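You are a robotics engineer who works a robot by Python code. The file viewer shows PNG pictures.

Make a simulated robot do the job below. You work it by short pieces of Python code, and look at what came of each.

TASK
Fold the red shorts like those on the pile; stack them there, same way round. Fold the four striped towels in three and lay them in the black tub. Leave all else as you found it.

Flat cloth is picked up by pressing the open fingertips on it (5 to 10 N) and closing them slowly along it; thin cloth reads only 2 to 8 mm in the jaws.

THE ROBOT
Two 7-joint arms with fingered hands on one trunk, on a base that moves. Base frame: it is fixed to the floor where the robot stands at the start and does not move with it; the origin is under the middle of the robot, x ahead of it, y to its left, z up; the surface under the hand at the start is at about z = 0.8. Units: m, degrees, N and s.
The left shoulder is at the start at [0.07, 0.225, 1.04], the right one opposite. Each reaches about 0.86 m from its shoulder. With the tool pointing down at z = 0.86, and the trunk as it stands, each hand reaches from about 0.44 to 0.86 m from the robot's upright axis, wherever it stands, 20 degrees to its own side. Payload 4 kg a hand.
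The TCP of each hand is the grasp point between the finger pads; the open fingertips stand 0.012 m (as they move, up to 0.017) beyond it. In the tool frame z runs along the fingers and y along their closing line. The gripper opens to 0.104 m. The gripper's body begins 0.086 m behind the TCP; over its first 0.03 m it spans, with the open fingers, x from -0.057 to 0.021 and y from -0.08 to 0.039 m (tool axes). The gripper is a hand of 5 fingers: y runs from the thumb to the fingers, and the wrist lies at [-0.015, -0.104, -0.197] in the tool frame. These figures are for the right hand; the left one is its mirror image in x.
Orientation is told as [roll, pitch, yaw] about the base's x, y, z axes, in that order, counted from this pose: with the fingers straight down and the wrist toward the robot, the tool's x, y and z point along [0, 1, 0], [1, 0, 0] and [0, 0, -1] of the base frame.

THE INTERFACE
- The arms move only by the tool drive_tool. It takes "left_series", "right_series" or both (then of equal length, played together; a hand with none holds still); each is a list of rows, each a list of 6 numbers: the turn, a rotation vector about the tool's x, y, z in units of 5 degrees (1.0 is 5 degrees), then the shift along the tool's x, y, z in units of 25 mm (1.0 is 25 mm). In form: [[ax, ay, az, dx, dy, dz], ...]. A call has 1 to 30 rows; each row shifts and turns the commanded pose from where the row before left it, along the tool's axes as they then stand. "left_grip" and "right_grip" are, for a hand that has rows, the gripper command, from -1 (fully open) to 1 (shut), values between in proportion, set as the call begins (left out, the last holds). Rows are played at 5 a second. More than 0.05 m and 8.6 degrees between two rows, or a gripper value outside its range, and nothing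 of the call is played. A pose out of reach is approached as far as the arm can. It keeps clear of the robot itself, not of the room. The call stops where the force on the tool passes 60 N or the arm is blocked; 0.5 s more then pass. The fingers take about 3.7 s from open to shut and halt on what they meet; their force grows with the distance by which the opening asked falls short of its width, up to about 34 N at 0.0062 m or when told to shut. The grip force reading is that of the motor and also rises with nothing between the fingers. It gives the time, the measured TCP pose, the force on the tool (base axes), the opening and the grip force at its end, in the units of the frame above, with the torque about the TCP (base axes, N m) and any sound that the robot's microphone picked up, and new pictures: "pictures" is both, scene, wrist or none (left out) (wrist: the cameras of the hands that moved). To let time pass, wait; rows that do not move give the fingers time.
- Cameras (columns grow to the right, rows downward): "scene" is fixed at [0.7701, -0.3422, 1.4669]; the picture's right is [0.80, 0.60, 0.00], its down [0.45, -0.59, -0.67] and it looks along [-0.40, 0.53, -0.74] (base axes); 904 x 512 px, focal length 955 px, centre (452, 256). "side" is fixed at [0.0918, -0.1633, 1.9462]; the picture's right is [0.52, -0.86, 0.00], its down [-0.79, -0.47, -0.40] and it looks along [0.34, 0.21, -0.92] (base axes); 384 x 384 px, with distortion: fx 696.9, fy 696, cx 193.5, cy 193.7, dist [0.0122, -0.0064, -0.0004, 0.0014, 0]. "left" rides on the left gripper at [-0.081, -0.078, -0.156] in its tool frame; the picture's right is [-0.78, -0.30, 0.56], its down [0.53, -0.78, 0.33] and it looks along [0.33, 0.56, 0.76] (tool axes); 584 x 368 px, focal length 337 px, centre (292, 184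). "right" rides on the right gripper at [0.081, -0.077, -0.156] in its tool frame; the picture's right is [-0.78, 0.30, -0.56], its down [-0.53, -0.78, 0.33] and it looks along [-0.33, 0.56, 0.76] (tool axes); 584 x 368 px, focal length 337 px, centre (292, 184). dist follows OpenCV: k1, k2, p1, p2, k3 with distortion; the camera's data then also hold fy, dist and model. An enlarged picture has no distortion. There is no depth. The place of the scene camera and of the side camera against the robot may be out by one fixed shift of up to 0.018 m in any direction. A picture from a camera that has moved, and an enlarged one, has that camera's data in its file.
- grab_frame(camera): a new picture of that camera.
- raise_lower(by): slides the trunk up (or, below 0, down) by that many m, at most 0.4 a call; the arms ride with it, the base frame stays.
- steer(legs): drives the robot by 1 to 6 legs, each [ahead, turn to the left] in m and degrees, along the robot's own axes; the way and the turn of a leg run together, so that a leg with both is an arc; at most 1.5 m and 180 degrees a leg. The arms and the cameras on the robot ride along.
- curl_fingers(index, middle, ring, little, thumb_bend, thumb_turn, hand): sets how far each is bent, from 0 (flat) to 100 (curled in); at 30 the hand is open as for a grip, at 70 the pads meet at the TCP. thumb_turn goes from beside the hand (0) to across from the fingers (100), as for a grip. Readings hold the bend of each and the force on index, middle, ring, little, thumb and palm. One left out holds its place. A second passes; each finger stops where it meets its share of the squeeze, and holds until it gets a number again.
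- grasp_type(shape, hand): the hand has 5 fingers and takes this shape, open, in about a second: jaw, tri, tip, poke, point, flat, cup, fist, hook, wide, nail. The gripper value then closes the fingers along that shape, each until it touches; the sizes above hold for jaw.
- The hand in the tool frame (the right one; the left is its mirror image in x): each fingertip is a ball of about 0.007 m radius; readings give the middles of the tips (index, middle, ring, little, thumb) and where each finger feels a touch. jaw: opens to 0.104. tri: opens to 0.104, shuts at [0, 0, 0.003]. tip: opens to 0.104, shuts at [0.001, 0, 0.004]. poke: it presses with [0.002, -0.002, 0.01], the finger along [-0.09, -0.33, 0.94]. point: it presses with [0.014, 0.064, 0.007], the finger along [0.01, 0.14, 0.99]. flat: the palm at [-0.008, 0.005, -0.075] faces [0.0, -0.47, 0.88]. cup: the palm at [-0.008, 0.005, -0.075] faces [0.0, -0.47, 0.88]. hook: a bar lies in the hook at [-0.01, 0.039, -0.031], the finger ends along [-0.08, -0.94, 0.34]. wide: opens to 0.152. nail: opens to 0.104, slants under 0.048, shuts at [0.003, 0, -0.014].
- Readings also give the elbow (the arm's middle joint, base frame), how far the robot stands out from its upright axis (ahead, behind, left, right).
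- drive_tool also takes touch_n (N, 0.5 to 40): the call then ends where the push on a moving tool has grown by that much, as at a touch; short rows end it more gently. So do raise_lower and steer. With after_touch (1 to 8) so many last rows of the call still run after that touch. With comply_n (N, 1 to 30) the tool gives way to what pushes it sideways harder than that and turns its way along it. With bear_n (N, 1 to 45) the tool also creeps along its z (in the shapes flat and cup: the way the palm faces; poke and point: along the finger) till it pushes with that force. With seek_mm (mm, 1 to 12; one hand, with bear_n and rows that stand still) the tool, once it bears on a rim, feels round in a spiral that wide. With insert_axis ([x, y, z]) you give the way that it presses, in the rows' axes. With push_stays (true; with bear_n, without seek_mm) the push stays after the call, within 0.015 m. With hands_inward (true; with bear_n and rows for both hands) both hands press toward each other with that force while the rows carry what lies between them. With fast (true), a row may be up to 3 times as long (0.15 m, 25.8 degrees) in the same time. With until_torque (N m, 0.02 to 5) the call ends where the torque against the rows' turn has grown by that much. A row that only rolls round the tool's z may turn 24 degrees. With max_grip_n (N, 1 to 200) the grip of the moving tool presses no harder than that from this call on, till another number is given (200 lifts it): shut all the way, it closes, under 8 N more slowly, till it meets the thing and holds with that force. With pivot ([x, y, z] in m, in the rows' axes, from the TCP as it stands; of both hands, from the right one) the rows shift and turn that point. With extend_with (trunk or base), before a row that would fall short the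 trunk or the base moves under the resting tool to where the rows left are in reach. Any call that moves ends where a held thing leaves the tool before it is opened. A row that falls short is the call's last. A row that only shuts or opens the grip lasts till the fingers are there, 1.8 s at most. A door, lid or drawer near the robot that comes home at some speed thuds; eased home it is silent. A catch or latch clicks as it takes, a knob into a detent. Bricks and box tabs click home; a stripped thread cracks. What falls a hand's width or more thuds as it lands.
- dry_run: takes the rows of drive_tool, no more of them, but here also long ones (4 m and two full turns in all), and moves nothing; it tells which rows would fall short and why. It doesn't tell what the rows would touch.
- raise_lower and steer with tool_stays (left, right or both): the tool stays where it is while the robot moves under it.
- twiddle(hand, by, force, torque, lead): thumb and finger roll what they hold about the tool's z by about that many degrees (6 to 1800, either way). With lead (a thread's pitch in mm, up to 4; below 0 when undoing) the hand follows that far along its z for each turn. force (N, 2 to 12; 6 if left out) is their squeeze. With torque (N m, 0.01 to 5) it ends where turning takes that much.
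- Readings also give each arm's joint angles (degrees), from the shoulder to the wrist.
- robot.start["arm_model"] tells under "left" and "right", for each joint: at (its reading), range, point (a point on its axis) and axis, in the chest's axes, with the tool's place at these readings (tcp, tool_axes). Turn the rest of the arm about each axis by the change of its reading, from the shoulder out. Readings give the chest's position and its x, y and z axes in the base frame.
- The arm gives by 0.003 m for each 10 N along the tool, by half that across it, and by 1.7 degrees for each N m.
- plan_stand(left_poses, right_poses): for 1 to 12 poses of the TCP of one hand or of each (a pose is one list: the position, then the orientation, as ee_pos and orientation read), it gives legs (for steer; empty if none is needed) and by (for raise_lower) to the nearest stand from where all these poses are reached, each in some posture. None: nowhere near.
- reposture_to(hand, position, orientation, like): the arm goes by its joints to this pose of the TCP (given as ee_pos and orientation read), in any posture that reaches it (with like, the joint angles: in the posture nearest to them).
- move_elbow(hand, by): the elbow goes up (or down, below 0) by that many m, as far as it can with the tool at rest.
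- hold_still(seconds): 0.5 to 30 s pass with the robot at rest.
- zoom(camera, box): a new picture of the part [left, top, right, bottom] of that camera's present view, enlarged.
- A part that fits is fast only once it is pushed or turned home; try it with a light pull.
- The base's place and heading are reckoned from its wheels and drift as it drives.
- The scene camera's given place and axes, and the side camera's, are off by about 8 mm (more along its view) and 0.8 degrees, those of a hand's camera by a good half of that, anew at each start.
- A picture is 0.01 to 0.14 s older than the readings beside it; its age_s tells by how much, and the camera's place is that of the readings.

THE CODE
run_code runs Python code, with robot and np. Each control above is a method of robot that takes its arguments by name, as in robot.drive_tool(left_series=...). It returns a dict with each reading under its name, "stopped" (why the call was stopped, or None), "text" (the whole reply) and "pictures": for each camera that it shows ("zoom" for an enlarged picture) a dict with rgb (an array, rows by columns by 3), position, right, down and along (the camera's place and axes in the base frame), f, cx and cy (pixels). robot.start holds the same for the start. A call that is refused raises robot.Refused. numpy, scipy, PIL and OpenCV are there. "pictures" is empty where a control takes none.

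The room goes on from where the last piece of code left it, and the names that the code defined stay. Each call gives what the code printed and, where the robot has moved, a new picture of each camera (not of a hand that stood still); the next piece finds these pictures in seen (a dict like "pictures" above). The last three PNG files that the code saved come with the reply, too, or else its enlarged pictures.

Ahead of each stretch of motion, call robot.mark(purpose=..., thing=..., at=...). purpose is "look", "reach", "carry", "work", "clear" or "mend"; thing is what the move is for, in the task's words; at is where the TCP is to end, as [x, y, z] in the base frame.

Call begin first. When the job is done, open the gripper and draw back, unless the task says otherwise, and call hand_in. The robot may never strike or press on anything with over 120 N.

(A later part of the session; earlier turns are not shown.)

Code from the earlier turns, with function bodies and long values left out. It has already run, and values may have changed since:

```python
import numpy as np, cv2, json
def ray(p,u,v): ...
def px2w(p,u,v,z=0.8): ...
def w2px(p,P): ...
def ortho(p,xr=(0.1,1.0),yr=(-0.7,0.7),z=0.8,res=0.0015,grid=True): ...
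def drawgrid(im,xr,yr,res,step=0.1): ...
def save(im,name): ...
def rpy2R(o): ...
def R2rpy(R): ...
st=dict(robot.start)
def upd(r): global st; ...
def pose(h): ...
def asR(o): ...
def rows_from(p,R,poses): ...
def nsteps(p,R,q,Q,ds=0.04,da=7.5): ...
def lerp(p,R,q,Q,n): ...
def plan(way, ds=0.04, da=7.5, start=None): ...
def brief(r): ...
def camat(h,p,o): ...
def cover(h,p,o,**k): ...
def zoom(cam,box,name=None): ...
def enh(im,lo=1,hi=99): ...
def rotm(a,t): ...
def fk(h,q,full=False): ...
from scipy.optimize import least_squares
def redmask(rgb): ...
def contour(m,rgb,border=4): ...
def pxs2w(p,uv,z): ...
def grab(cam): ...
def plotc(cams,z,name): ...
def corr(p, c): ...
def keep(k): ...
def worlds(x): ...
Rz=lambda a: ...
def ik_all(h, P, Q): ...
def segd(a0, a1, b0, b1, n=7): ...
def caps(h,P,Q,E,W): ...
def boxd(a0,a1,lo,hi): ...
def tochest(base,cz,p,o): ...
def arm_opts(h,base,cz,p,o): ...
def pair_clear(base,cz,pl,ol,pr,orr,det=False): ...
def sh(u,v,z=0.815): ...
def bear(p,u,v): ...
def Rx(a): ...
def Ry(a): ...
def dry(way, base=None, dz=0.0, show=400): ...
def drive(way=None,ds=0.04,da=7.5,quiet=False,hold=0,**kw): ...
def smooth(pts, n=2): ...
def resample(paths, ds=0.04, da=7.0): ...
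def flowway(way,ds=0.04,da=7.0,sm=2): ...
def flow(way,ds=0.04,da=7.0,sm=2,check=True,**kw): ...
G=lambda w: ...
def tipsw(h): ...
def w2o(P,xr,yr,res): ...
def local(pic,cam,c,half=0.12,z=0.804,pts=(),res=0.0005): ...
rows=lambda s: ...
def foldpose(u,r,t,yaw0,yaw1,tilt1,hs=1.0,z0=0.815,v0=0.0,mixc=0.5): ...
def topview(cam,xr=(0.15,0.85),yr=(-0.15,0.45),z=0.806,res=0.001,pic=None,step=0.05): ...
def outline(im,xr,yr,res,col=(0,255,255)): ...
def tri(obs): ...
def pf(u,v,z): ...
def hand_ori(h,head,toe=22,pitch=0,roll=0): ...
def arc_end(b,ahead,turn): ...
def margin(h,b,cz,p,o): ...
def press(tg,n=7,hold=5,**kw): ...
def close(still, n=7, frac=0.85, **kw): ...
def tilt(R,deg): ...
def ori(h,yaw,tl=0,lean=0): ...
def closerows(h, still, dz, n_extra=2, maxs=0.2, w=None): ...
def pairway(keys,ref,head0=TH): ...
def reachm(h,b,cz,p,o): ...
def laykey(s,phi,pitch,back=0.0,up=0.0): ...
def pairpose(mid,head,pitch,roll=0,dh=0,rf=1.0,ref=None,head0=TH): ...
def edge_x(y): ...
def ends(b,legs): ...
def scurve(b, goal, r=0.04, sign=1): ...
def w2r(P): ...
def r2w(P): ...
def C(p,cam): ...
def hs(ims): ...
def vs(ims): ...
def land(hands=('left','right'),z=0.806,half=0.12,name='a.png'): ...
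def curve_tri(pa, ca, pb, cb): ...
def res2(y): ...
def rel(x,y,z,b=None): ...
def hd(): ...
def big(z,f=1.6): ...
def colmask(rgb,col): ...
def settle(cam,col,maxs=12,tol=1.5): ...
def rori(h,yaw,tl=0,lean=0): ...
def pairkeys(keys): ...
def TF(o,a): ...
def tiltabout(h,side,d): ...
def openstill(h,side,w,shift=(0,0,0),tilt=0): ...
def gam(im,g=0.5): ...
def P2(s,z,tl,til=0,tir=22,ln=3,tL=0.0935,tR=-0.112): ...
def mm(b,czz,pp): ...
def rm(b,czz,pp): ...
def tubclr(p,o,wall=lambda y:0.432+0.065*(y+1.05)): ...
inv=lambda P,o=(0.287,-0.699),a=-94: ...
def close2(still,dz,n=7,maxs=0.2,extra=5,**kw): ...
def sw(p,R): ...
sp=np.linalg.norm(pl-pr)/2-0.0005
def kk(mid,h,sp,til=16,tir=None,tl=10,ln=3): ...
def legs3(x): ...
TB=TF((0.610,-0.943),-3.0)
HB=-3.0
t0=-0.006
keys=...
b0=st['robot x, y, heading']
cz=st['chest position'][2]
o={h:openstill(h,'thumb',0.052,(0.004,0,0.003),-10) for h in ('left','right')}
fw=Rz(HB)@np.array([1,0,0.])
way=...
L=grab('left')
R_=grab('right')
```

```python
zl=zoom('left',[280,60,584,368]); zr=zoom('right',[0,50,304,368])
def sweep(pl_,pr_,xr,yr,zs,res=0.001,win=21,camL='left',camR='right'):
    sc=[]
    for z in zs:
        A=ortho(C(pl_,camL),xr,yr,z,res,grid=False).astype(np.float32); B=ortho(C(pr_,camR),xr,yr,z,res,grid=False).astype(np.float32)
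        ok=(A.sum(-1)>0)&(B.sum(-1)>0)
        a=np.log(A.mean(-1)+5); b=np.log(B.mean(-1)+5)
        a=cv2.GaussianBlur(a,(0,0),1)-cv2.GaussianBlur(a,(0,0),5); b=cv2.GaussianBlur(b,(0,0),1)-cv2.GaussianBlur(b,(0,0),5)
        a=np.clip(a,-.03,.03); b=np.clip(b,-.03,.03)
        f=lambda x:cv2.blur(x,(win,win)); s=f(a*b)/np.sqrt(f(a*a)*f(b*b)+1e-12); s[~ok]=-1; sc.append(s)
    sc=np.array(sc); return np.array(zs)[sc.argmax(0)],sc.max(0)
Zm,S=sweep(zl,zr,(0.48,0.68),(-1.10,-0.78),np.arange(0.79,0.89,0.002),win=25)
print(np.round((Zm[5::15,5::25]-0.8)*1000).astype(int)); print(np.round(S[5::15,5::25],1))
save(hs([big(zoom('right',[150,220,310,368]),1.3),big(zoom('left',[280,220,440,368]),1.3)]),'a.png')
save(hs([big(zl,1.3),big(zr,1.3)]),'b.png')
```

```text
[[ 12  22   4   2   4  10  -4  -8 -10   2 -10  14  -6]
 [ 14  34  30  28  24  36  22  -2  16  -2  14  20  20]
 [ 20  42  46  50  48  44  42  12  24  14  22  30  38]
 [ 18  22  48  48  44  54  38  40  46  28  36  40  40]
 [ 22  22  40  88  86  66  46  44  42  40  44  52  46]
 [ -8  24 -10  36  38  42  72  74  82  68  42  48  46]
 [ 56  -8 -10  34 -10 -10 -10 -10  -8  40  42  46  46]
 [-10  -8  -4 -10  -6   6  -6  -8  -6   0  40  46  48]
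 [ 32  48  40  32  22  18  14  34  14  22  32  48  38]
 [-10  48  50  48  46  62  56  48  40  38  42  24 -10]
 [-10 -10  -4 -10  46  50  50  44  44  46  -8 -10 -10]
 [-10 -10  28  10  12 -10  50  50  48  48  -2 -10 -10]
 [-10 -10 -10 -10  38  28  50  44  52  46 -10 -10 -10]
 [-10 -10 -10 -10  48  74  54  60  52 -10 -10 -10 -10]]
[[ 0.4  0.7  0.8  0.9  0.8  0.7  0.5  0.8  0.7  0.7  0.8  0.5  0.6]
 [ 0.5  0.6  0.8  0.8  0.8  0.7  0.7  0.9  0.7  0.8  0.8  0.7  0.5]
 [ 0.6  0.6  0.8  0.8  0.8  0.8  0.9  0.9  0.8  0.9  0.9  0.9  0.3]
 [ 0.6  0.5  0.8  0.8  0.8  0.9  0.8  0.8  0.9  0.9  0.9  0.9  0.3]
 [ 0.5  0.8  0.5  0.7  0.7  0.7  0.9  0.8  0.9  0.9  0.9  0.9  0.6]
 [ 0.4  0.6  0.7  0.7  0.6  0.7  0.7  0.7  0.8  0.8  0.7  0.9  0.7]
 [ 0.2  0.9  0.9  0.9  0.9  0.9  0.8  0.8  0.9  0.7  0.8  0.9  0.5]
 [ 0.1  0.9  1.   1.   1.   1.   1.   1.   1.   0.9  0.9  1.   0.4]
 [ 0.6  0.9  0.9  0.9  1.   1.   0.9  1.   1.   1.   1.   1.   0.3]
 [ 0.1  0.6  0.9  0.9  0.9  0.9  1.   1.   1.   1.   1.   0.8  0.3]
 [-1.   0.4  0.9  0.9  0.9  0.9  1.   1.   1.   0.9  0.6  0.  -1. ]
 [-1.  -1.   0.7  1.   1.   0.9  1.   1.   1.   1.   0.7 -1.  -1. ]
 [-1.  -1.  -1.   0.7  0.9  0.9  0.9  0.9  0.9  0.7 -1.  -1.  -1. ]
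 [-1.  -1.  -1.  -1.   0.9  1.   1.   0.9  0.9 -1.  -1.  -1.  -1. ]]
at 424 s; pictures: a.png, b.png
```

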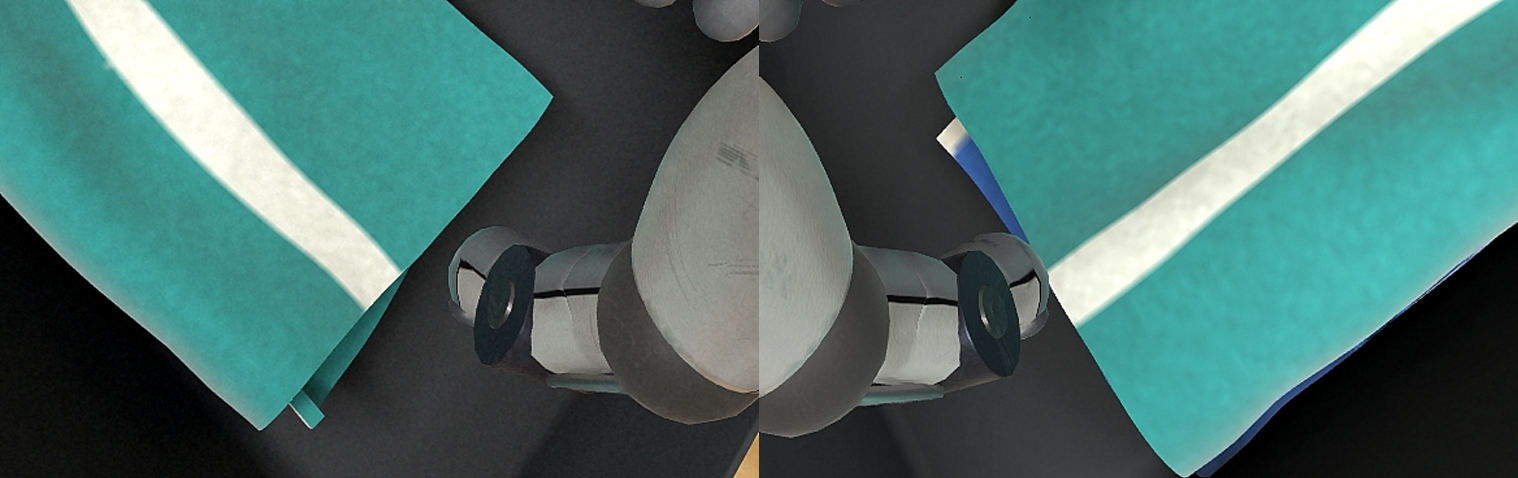

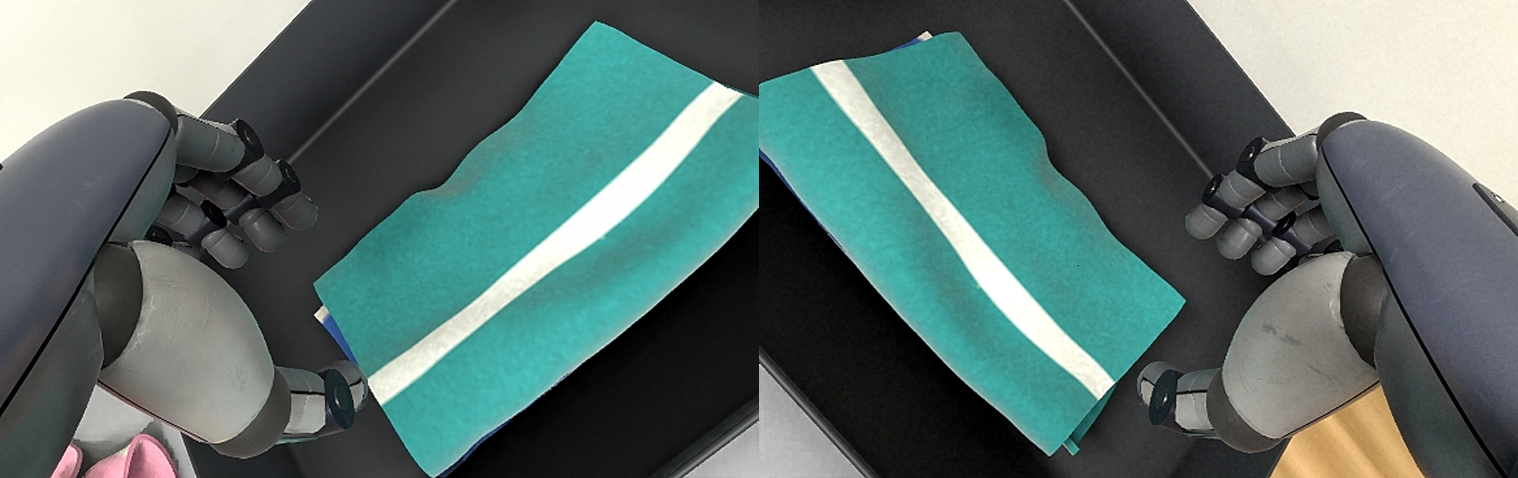

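```python
robot.mark(purpose='reach',thing='yellow striped towel',at=[0.30,-0.53,0.85])
r=flow({'left':[(rel(0.54,0.17,1.12),rori('left',-12,0))],'right':[(rel(0.60,-0.10,1.08),rori('right',5,0))]},ds=0.035,quiet=True)
r=upd(robot.steer(legs=[[0.0,33]])); brief(r)
L=grab('left');R_=grab('right')
save(hs([topview('left',(0.1,0.85),(-0.95,-0.25),z=0.815,pic=L),topview('right',(0.1,0.85),(-0.95,-0.25),z=0.815,pic=R_)]),'a.png')
```

```text
stopped: None t 428.9
  left [0.2944, -0.4562, 1.1196] [-0.1, 0.0, 16.1] F [-0.3, -0.1, -0.3] w 0.0521 gf 0.1 ff [0.0, 0.0, 0.0, 0.1, 0.1, 0.0] q [79.2, 40.4, -46.8, 110.3, 64.1, -102.0, 43.2] elb [-0.013, -0.325, 1.13]
  right [0.4733, -0.667, 1.0807] [0.0, 0.1, 33.4] F [1.4, -0.6, -1.5] w 0.0521 gf 0.0 ff [0.0, 0.1, 0.1, 0.1, 0.0, 0.0] q [78.1, 26.6, -53.1, 98.1, 50.4, -100.3, 48.3] elb [0.392, -1.0, 1.115]
  chest [-0.1009, -0.8577, 1.1657] base [-0.1014, -0.8537, 28.5]
at 429 s; pictures: scene, right, left, side, a.png
```

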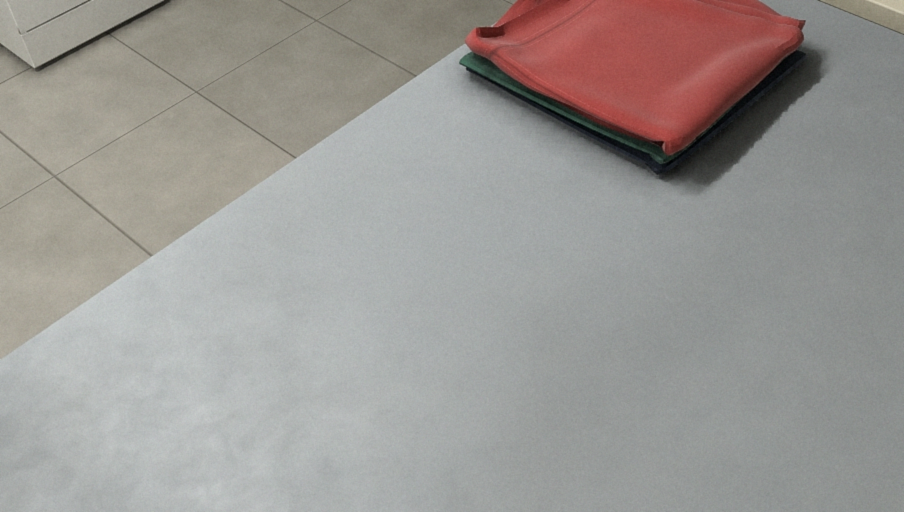

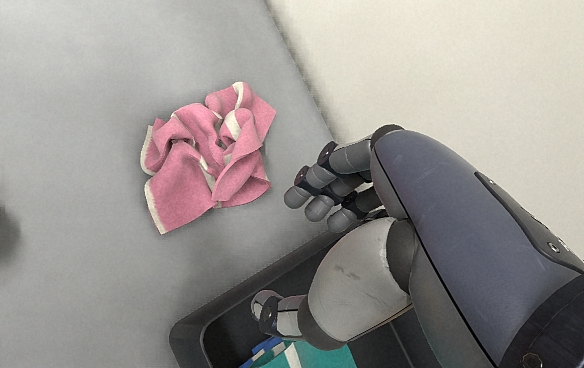

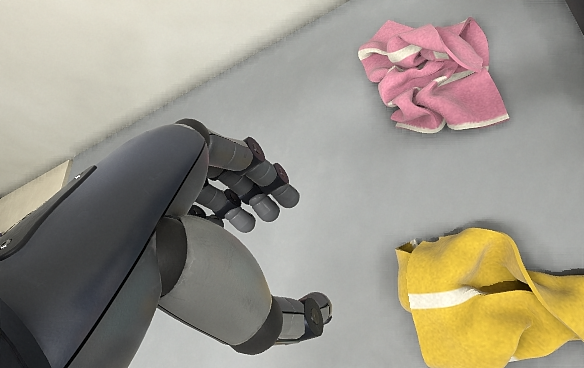

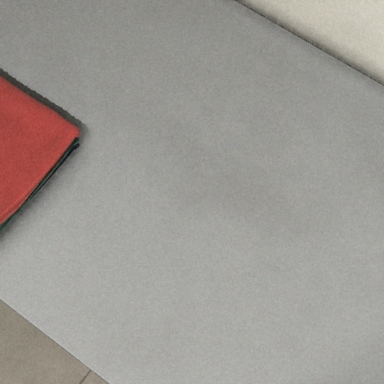

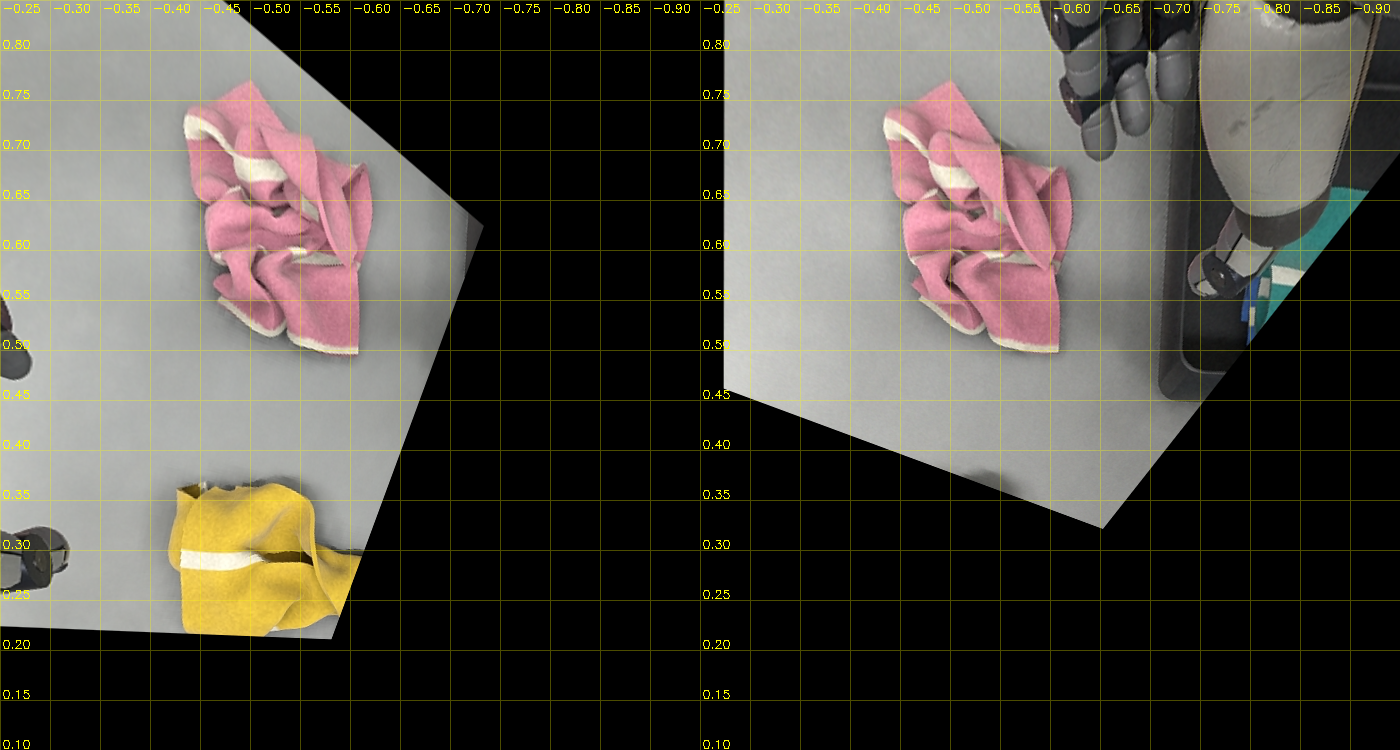

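```python
PL=zoom('left',[345,5,525,145]); PR=zoom('right',[115,70,305,245]); YL=zoom('left',[375,215,584,368])
save(hs([big(PL,1.5),big(PR,1.5)]),'a.png'); save(big(YL,1.8),'b.png'); save(big(zoom('right',[220,318,320,368]),1.5),'c.png')
```

```text
at 429 s; pictures: a.png, b.png, c.png
```

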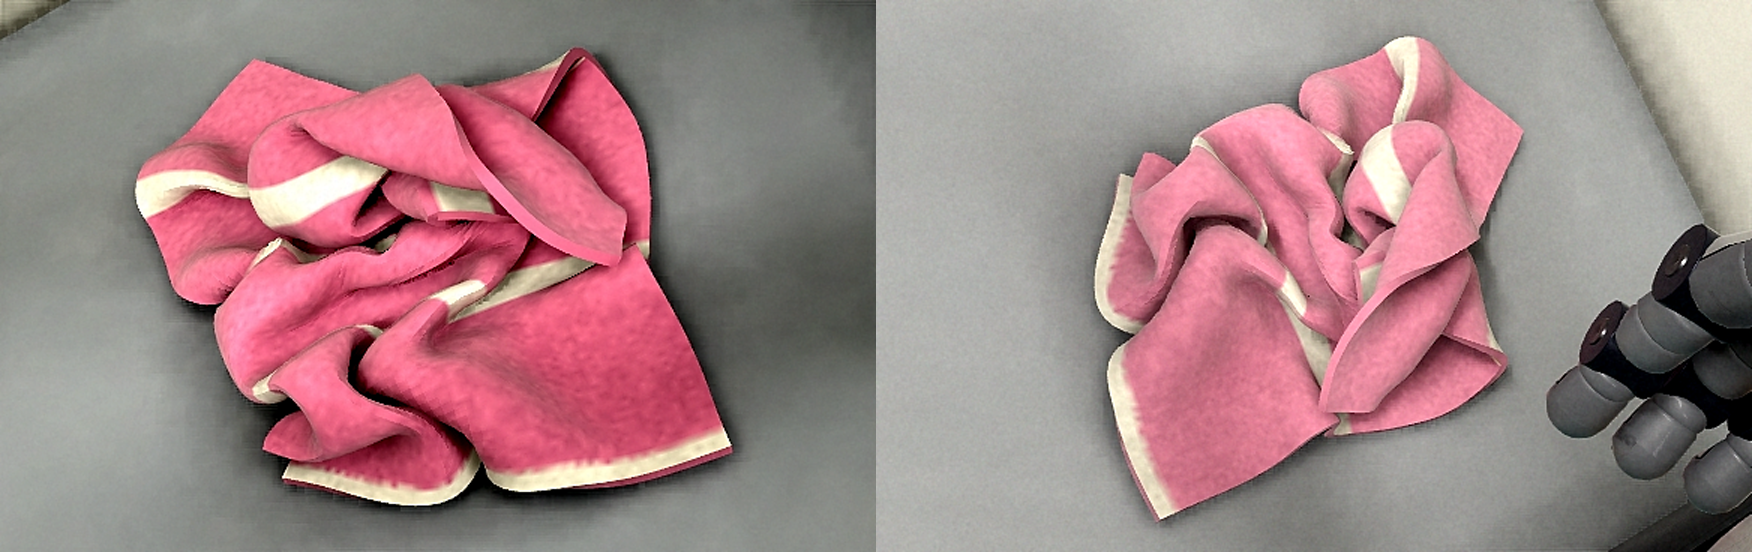

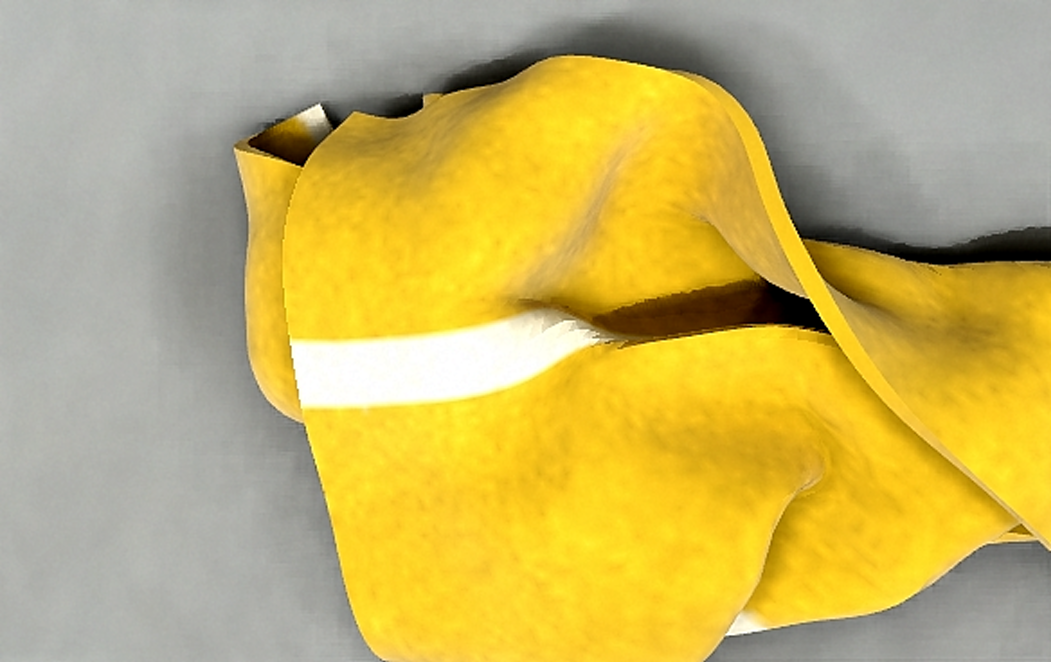

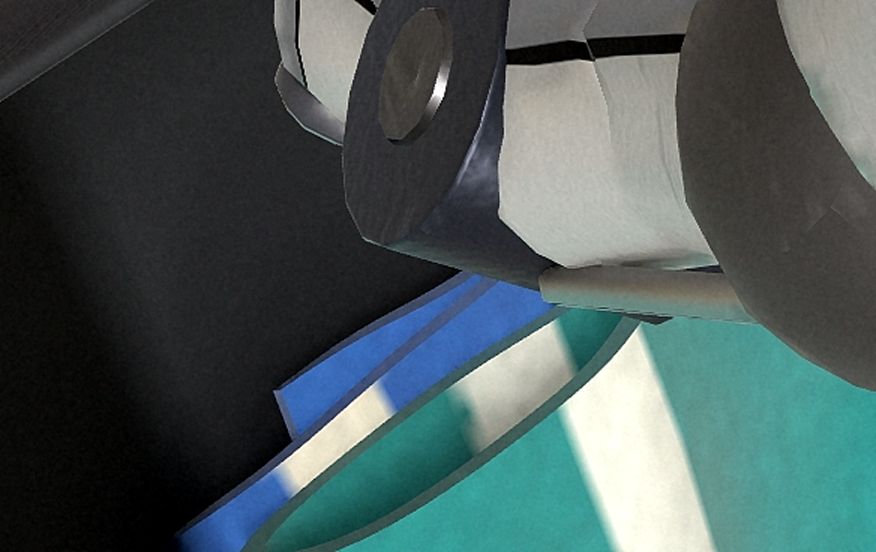

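```python
cl,cr=C(PL,'left'),C(PR,'right'); f=lambda p:np.array(p)/1.5; g=lambda p:(np.array(p)-[876,0])/1.5
for n,a_,b_ in (('P1',(731,448),(1160,519)),('P2',(284,478),(1118,174)),('fold tip by P2',(264,450),(1143,153)),('far corner',(253,60),(1523,131)),('top corner',(620,263),(1322,409)),('right edge stripe',(636,244),(1335,422))):
    P,e=tri([(cl,*f(a_)),(cr,*g(b_))]); print(n,P.round(3),e)
print('hem near P2'); 
for t in curve_tri(cl,[f(p) for p in ((310,487),(350,497),(390,503),(430,504),(465,490))],cr,[g(p) for p in ((1118,174),(1110,200),(1103,230),(1094,280),(1100,308),(1115,325),(1135,333))]): print(t[0].round(3),t[1])
print('hem near P1')
for t in curve_tri(cl,[f(p) for p in ((700,456),(650,470),(600,482),(540,490),(500,488))],cr,[g(p) for p in ((1160,519),(1143,490),(1127,455),(1115,415),(1107,375),(1113,355))]): print(t[0].round(3),t[1])
Zm,S=sweep(PL,PR,(0.48,0.63),(-0.63,-0.44),np.arange(0.795,0.87,0.002),win=13)
print(np.where(S>0.6,np.round((Zm-0.8)*1000),-9).astype(int)[5::10,5::10])
save(hs([topview('left',(0.46,0.66),(-0.65,-0.42),z=0.812,res=0.0003,pic=PL,step=0.02),topview('right',(0.46,0.66),(-0.65,-0.42),z=0.812,res=0.0003,pic=PR,step=0.02)]),'a.png')
```

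```text
P1 [ 0.501 -0.608  0.804] [1.8, 1.3]
P2 [ 0.553 -0.466  0.809] [0.6, 0.5]
fold tip by P2 [ 0.564 -0.463  0.816] [0.6, 0.5]
far corner [ 0.778 -0.499  0.806] [0.2, 0.1]
top corner [ 0.576 -0.598  0.824] [2.5, 1.9]
right edge stripe [ 0.578 -0.605  0.827] [0.4, 0.2]
hem near P2
[ 0.546 -0.475  0.806] [0.1, 0.0]
[ 0.537 -0.488  0.803] [0.2, 0.2]
[ 0.527 -0.501  0.804] [0.2, 0.1]
[ 0.523 -0.515  0.8  ] [0.1, 0.1]
[ 0.526 -0.527  0.796] [1.4, 1.1]
hem near P1
[ 0.502 -0.6    0.804] [0.1, 0.1]
[ 0.501 -0.585  0.808] [0.2, 0.2]
[ 0.503 -0.569  0.807] [0.2, 0.2]
[ 0.507 -0.551  0.809] [0.1, 0.1]
[ 0.516 -0.539  0.806] [0.1, 0.0]
[[19 25 27 39 31 23 31 31 61 13 67 57 67 63 41 27 23 15 13]
 [21 23 25 37 29 39 15 17 17 17 19 13 65 57 49 25 23 15 13]
 [21 23 23 49 19 21 51 -9 13 47 21 23 -3 -1 45 23 17 15  7]
 [45 21 23 27 -1 69 -9  1  5 -5 23 29  5  7 51 29 19 15  9]
 [19 23 23 31 33 25 31 13 21 13 29  7  7  7 -9 31 27 15  5]
 [ 9 11 23 -9 37 39 33 27 33 33 31 13 11 11 11 11 17 17 13]
 [19 15 17 -9 43 49 37 37 45 41 45 17 17 13 15 21 25 23 23]
 [ 7 47 17  5 43 45 41 35 35 37 57 21 11  9 13 17 17 15 37]
 [-1 -1  7  7  7  7 37 35 35 33 33 25 13  7  9  7 13 13 -1]
 [-9 51 -9 11  7  7  9 29 29 27 27 27 15  7  5 41 11 11 -5]
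 [-9 51 53 -9 -9  7  7 11  3 19 21 25 19 11  5 -9 11 11 -5]
 [-9 -9 65 23 -9 59 65  5  5  9 11 15 13  7  5  9 11 11  3]
 [-9 -9 -9 29 45 -9 69 55  7 11 11 11  7  5  5  3 13 17 13]
 [-9 -9 -9 -9 -9 51 37 25 25 -9  7  9  5  5  3 -1 -5 -9 -9]
 [-9 -9 -9 -9 -9 65 55 43 39 37 23 17 11  7  5  5  7 -9 -9]]
at 429 s; pictures: a.png
```

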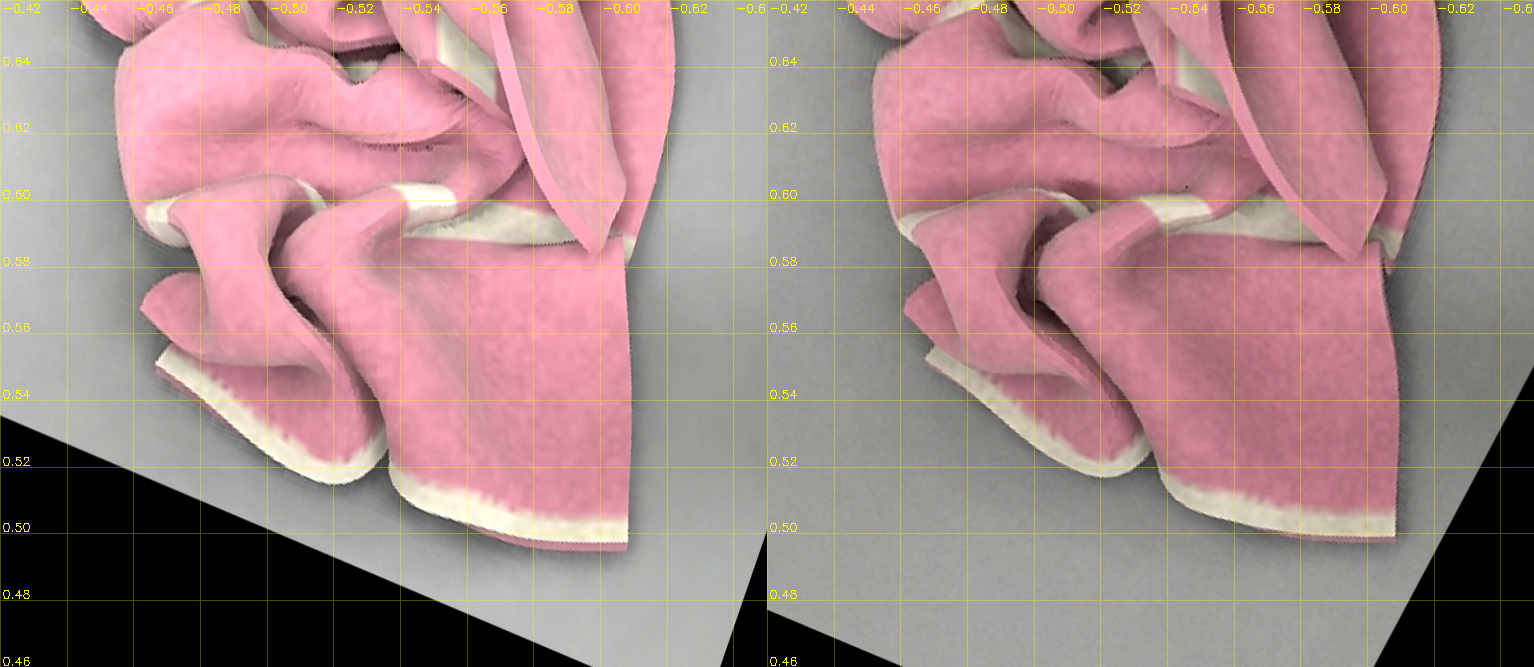

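```python
robot.mark(purpose='reach',thing='pink striped towel',at=[0.55,-0.49,0.82])
b=st['robot x, y, heading']; goal=(-0.06,-0.36,-16)
def legs3(x): return [[0.04,x[0]],[x[1],0],[0.10,goal[2]-b[2]-x[0]]]
s=least_squares(lambda x:np.array(ends(b,legs3(x))[:2])-goal[:2],[60,0.4]); legs=[[round(float(a),3),round(float(t),1)] for a,t in legs3(s.x)]; print(legs)
r=upd(robot.steer(legs=legs)); brief(r)
L=grab('left');R_=grab('right')
save(hs([topview('left',(0.1,0.85),(-0.85,-0.2),z=0.812,pic=L),topview('right',(0.1,0.85),(-0.85,-0.2),z=0.812,pic=R_)]),'a.png')
```

```text
[[0.04, 67.3], [0.408, 0.0], [0.1, -111.8]]
stopped: None t 439.1
  left [0.5107, -0.3509, 1.119] [-0.2, 0.0, -28.8] F [0.5, 0.8, 0.6] w 0.0521 gf 0.1 ff [0.1, 0.0, 0.1, 0.0, 0.0, 0.0] q [79.1, 40.3, -46.8, 110.3, 64.1, -102.0, 43.2] elb [0.386, -0.042, 1.13]
  right [0.4885, -0.6259, 1.0811] [-0.1, 0.2, -11.6] F [-0.5, -0.9, -0.8] w 0.0521 gf 0.1 ff [0.1, 0.0, 0.1, 0.0, 0.0, 0.0] q [78.1, 26.5, -53.0, 98.1, 50.4, -100.3, 48.3] elb [0.195, -0.805, 1.115]
  chest [-0.0526, -0.3554, 1.1657] base [-0.0542, -0.355, -16.6]
at 439 s; pictures: scene, right, left, side, a.png
```

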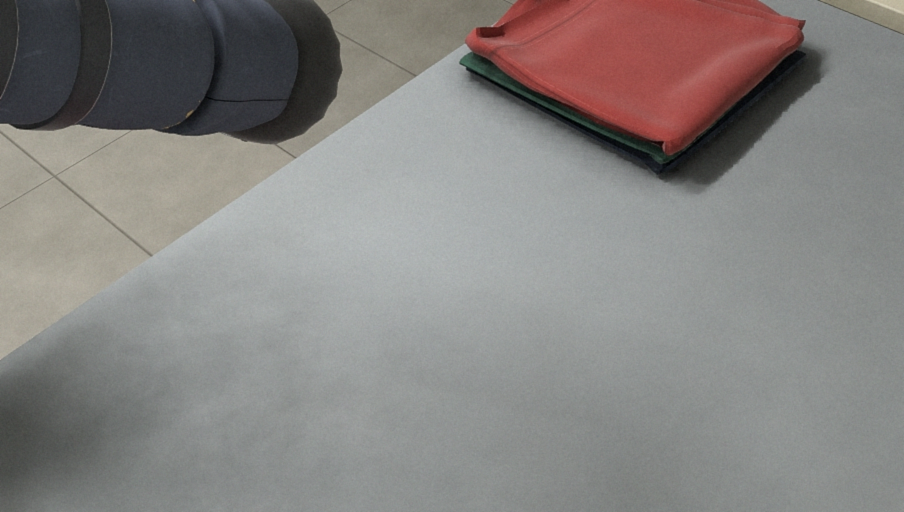

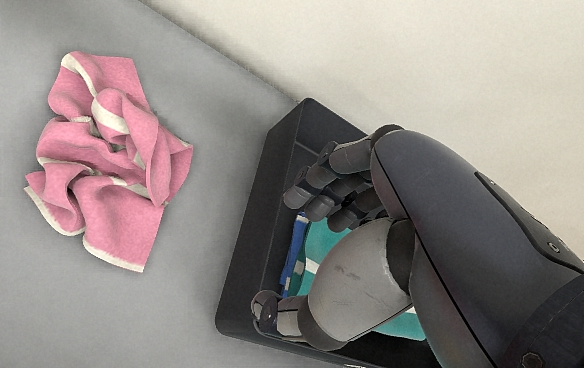

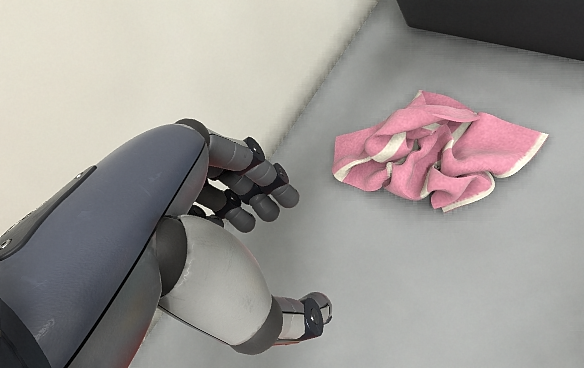

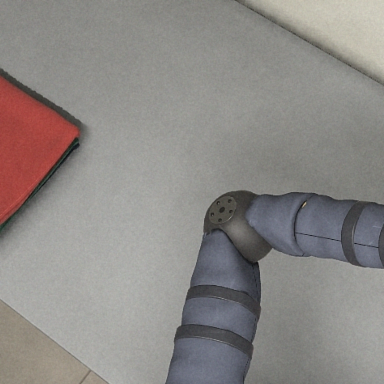

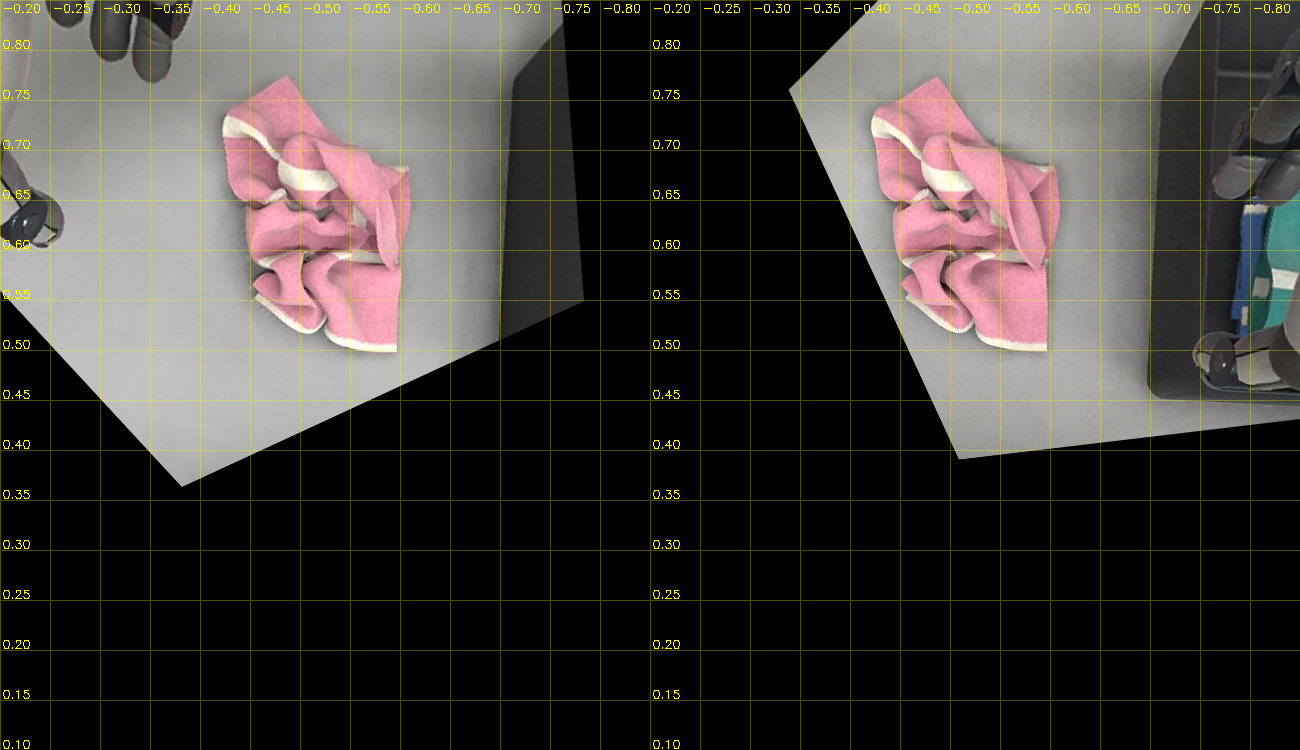

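```python
zl=zoom('left',[400,140,520,225]); zr=zoom('right',[10,140,130,260])
save(hs([big(zl,1.5),big(zr,1.5)]),'a.png'); save(big(zoom('right',[262,195,362,305]),2),'b.png')
```

```text
at 439 s; pictures: a.png, b.png
```

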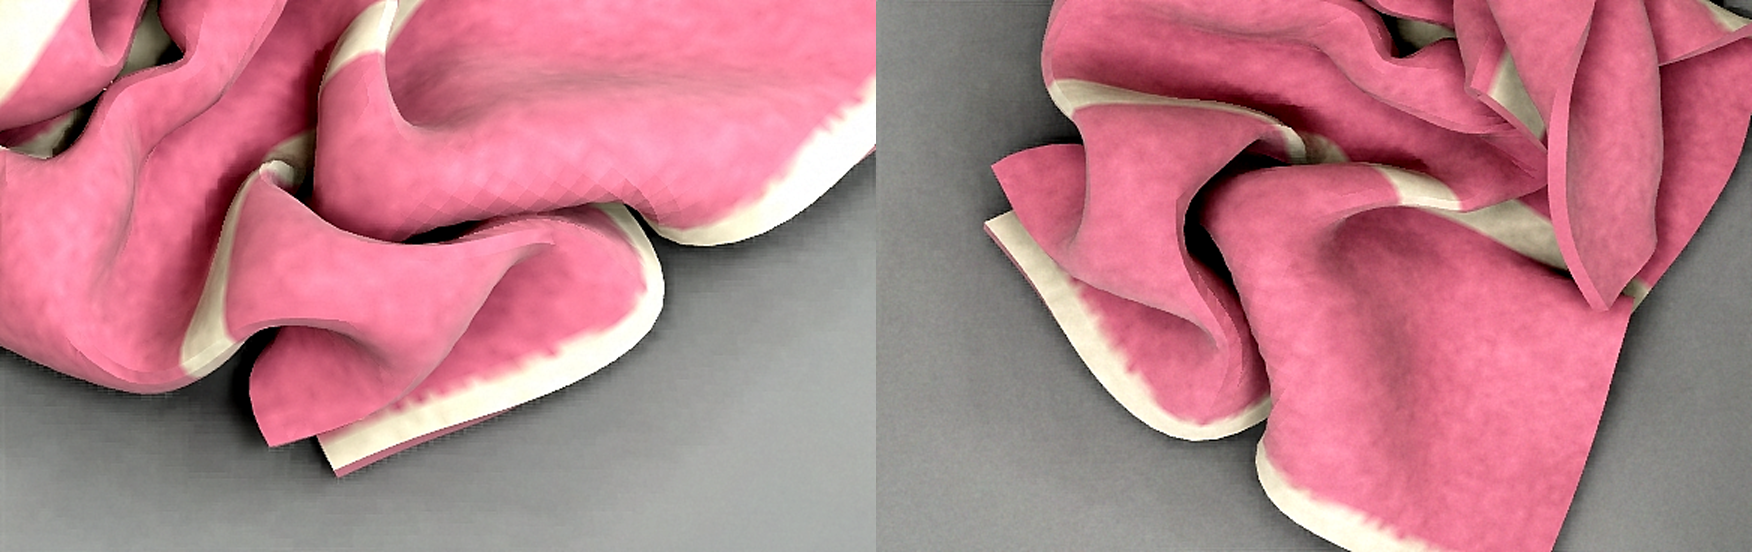

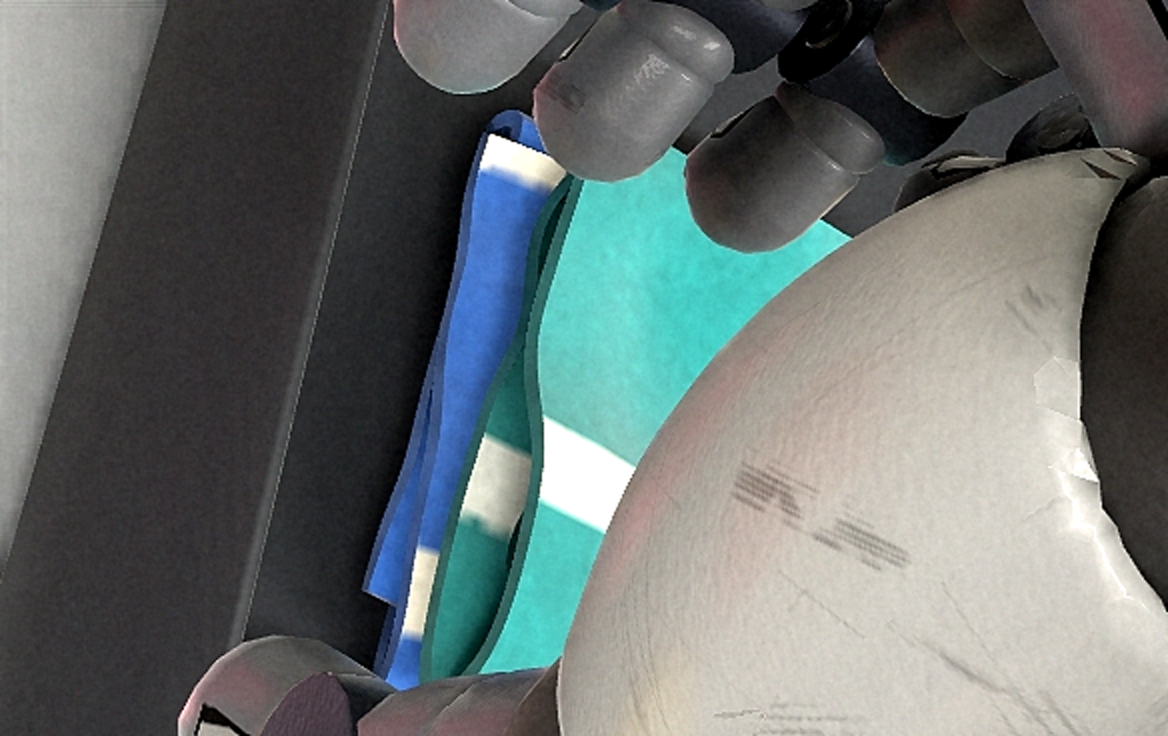

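```python
b0=st['robot x, y, heading']; cz=st['chest position'][2]
def tcp_for(h,side,P,R,w):
    sg=-1 if side=='thumb' else 1
    return np.array(P)-R@np.array([0,sg*(w/2+0.0085),0.003])
OL=ori('left',-45,-30); w=0.085
D0=np.array([0.543,-0.487,0.812]); pL=tcp_for('left','thumb',D0+[0,0,0.025],OL,w)
OR=ori('right',12,-3,3); pR=np.array([0.50,-0.60,0.97])
print(pL,pair_clear(b0,cz,pL,OL,pR,OR))
r=flow({'left':[(pL+[-0.03,0.04,0.08],OL),(pL,OL)],'right':[(pR+[0,-0.01,0.04],OR),(pR,OR)]},ds=0.03,hold=1,left_grip=G(w),right_grip=G(0.05))
save(hs([local(grab(h),h,[0.55,-0.5],z=0.805,pts=tipsw('left'),half=0.09,res=0.0003) for h in ('left','right')]),'a.png'); print(tipsw('left').round(3))
```

```text
[ 0.573 -0.517  0.865] 0.07234923297491863
stopped: None t 442.6
  left [0.5729, -0.5164, 0.8652] [0.0, -29.7, -44.8] F [0.3, 0.1, -0.6] w 0.0834 gf 0.1 ff [0.0, 0.1, 0.0, 0.0, 0.0, 0.0] q [44.0, 28.0, -58.3, 94.7, 13.5, -38.9, 40.9] elb [0.326, -0.089, 0.957]
  right [0.5003, -0.6014, 0.9692] [3.0, -3.0, 12.3] F [-0.4, -2.4, -0.4] w 0.0502 gf 0.0 ff [0.0, 0.0, 0.0, 0.1, 0.0, 0.1] q [62.8, 30.6, -53.2, 98.4, 53.5, -76.2, 26.1] elb [0.158, -0.816, 1.042]
  chest [-0.0527, -0.3557, 1.1652] base [-0.0542, -0.355, -16.5]
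[[ 0.6   -0.552  0.886]
 [ 0.613 -0.541  0.886]
 [ 0.624 -0.528  0.89 ]
 [ 0.628 -0.511  0.901]
 [ 0.543 -0.487  0.838]]
at 443 s; pictures: scene, right, left, side, a.png
```

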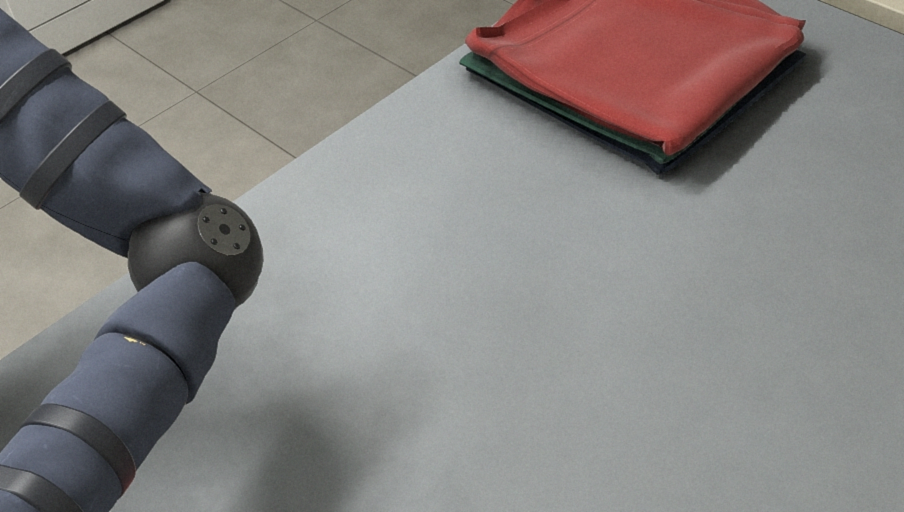

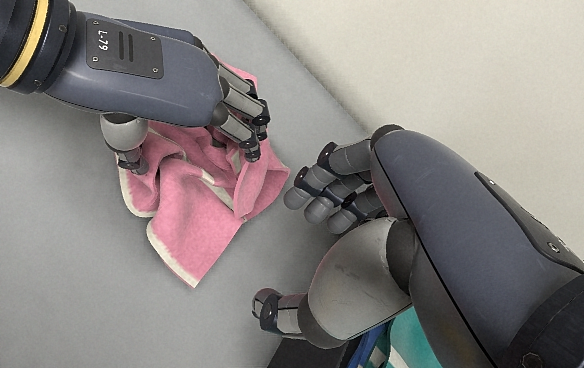

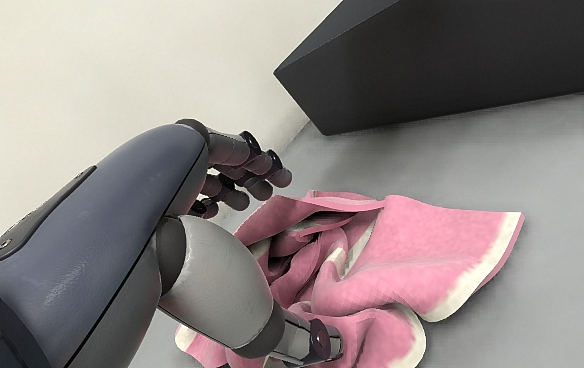

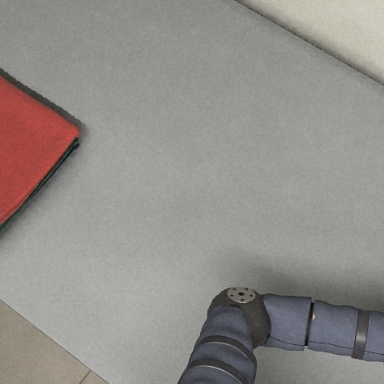

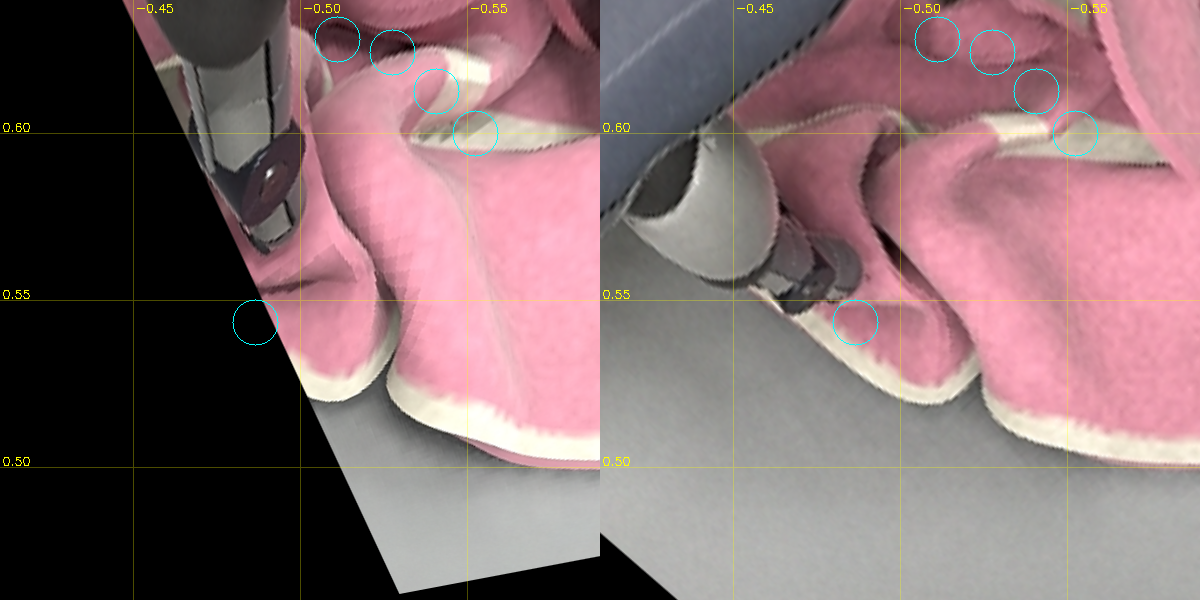

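```python
robot.mark(purpose='work',thing='pink striped towel',at=[0.505,-0.44,0.84])
p1=tcp_for('left','thumb',[0.539,-0.484,0.8135],OL,0.0834)
r=drive({'left':[(p1+[-0.003,0.003,0.008],OL),(p1,OL)]},ds=0.01,quiet=True)
r=press({'left':(p1+[0,0,-0.002],OL)},n=4,hold=3); print(tipsw('left')[4].round(3))
p,R=pose('left'); d=Rz(132)@np.array([0.10,0,0])
r=drive({'left':[(p+d,R)]},ds=0.011,bear_n=4,hold=1); print(tipsw('left')[4].round(3))
save(hs([local(grab(h),h,[0.55,-0.48],z=0.805,pts=tipsw('left'),half=0.17,res=0.0005) for h in ('left','right')]),'a.png')
```

```text
stopped: None t 444.6
  left [0.5687, -0.5138, 0.8391] [-0.1, -30.0, -44.8] F [0.7, 0.4, 3.1] w 0.0834 gf 0.1 ff [0.0, 0.1, 0.0, 0.1, 0.0, 0.1] q [40.6, 27.4, -57.7, 92.9, 10.1, -35.8, 41.5] elb [0.314, -0.088, 0.944]
  right [0.5, -0.6013, 0.9695] [3.0, -3.0, 12.3] F [-0.7, -1.0, -1.1] w 0.0502 gf 0.1 ff [0.0, 0.1, 0.1, 0.1, 0.0, 0.0] q [62.8, 30.6, -53.2, 98.5, 53.5, -76.2, 26.1] elb [0.158, -0.816, 1.042]
  chest [-0.053, -0.3556, 1.1652] base [-0.0542, -0.355, -16.5]
[ 0.539 -0.484  0.812]
stopped: None t 447.3
  left [0.5075, -0.4468, 0.8376] [0.0, -30.1, -45.0] F [2.7, -3.0, 19.0] w 0.084 gf 0.1 ff [0.0, 0.0, 0.1, 0.1, 0.0, 0.0] q [29.1, 39.0, -53.3, 110.7, 5.8, -38.2, 44.6] elb [0.27, -0.014, 0.938]
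  right [0.4992, -0.6011, 0.9701] [3.0, -3.1, 12.3] F [-1.3, -1.7, -1.7] w 0.0502 gf 0.0 ff [0.0, 0.0, 0.0, 0.0, 0.1, 0.1] q [62.8, 30.6, -53.2, 98.4, 53.4, -76.2, 26.1] elb [0.158, -0.816, 1.042]
  chest [-0.0543, -0.3558, 1.1652] base [-0.0541, -0.355, -16.5]
[ 0.478 -0.418  0.811]
at 447 s; pictures: scene, left, side, a.png
```

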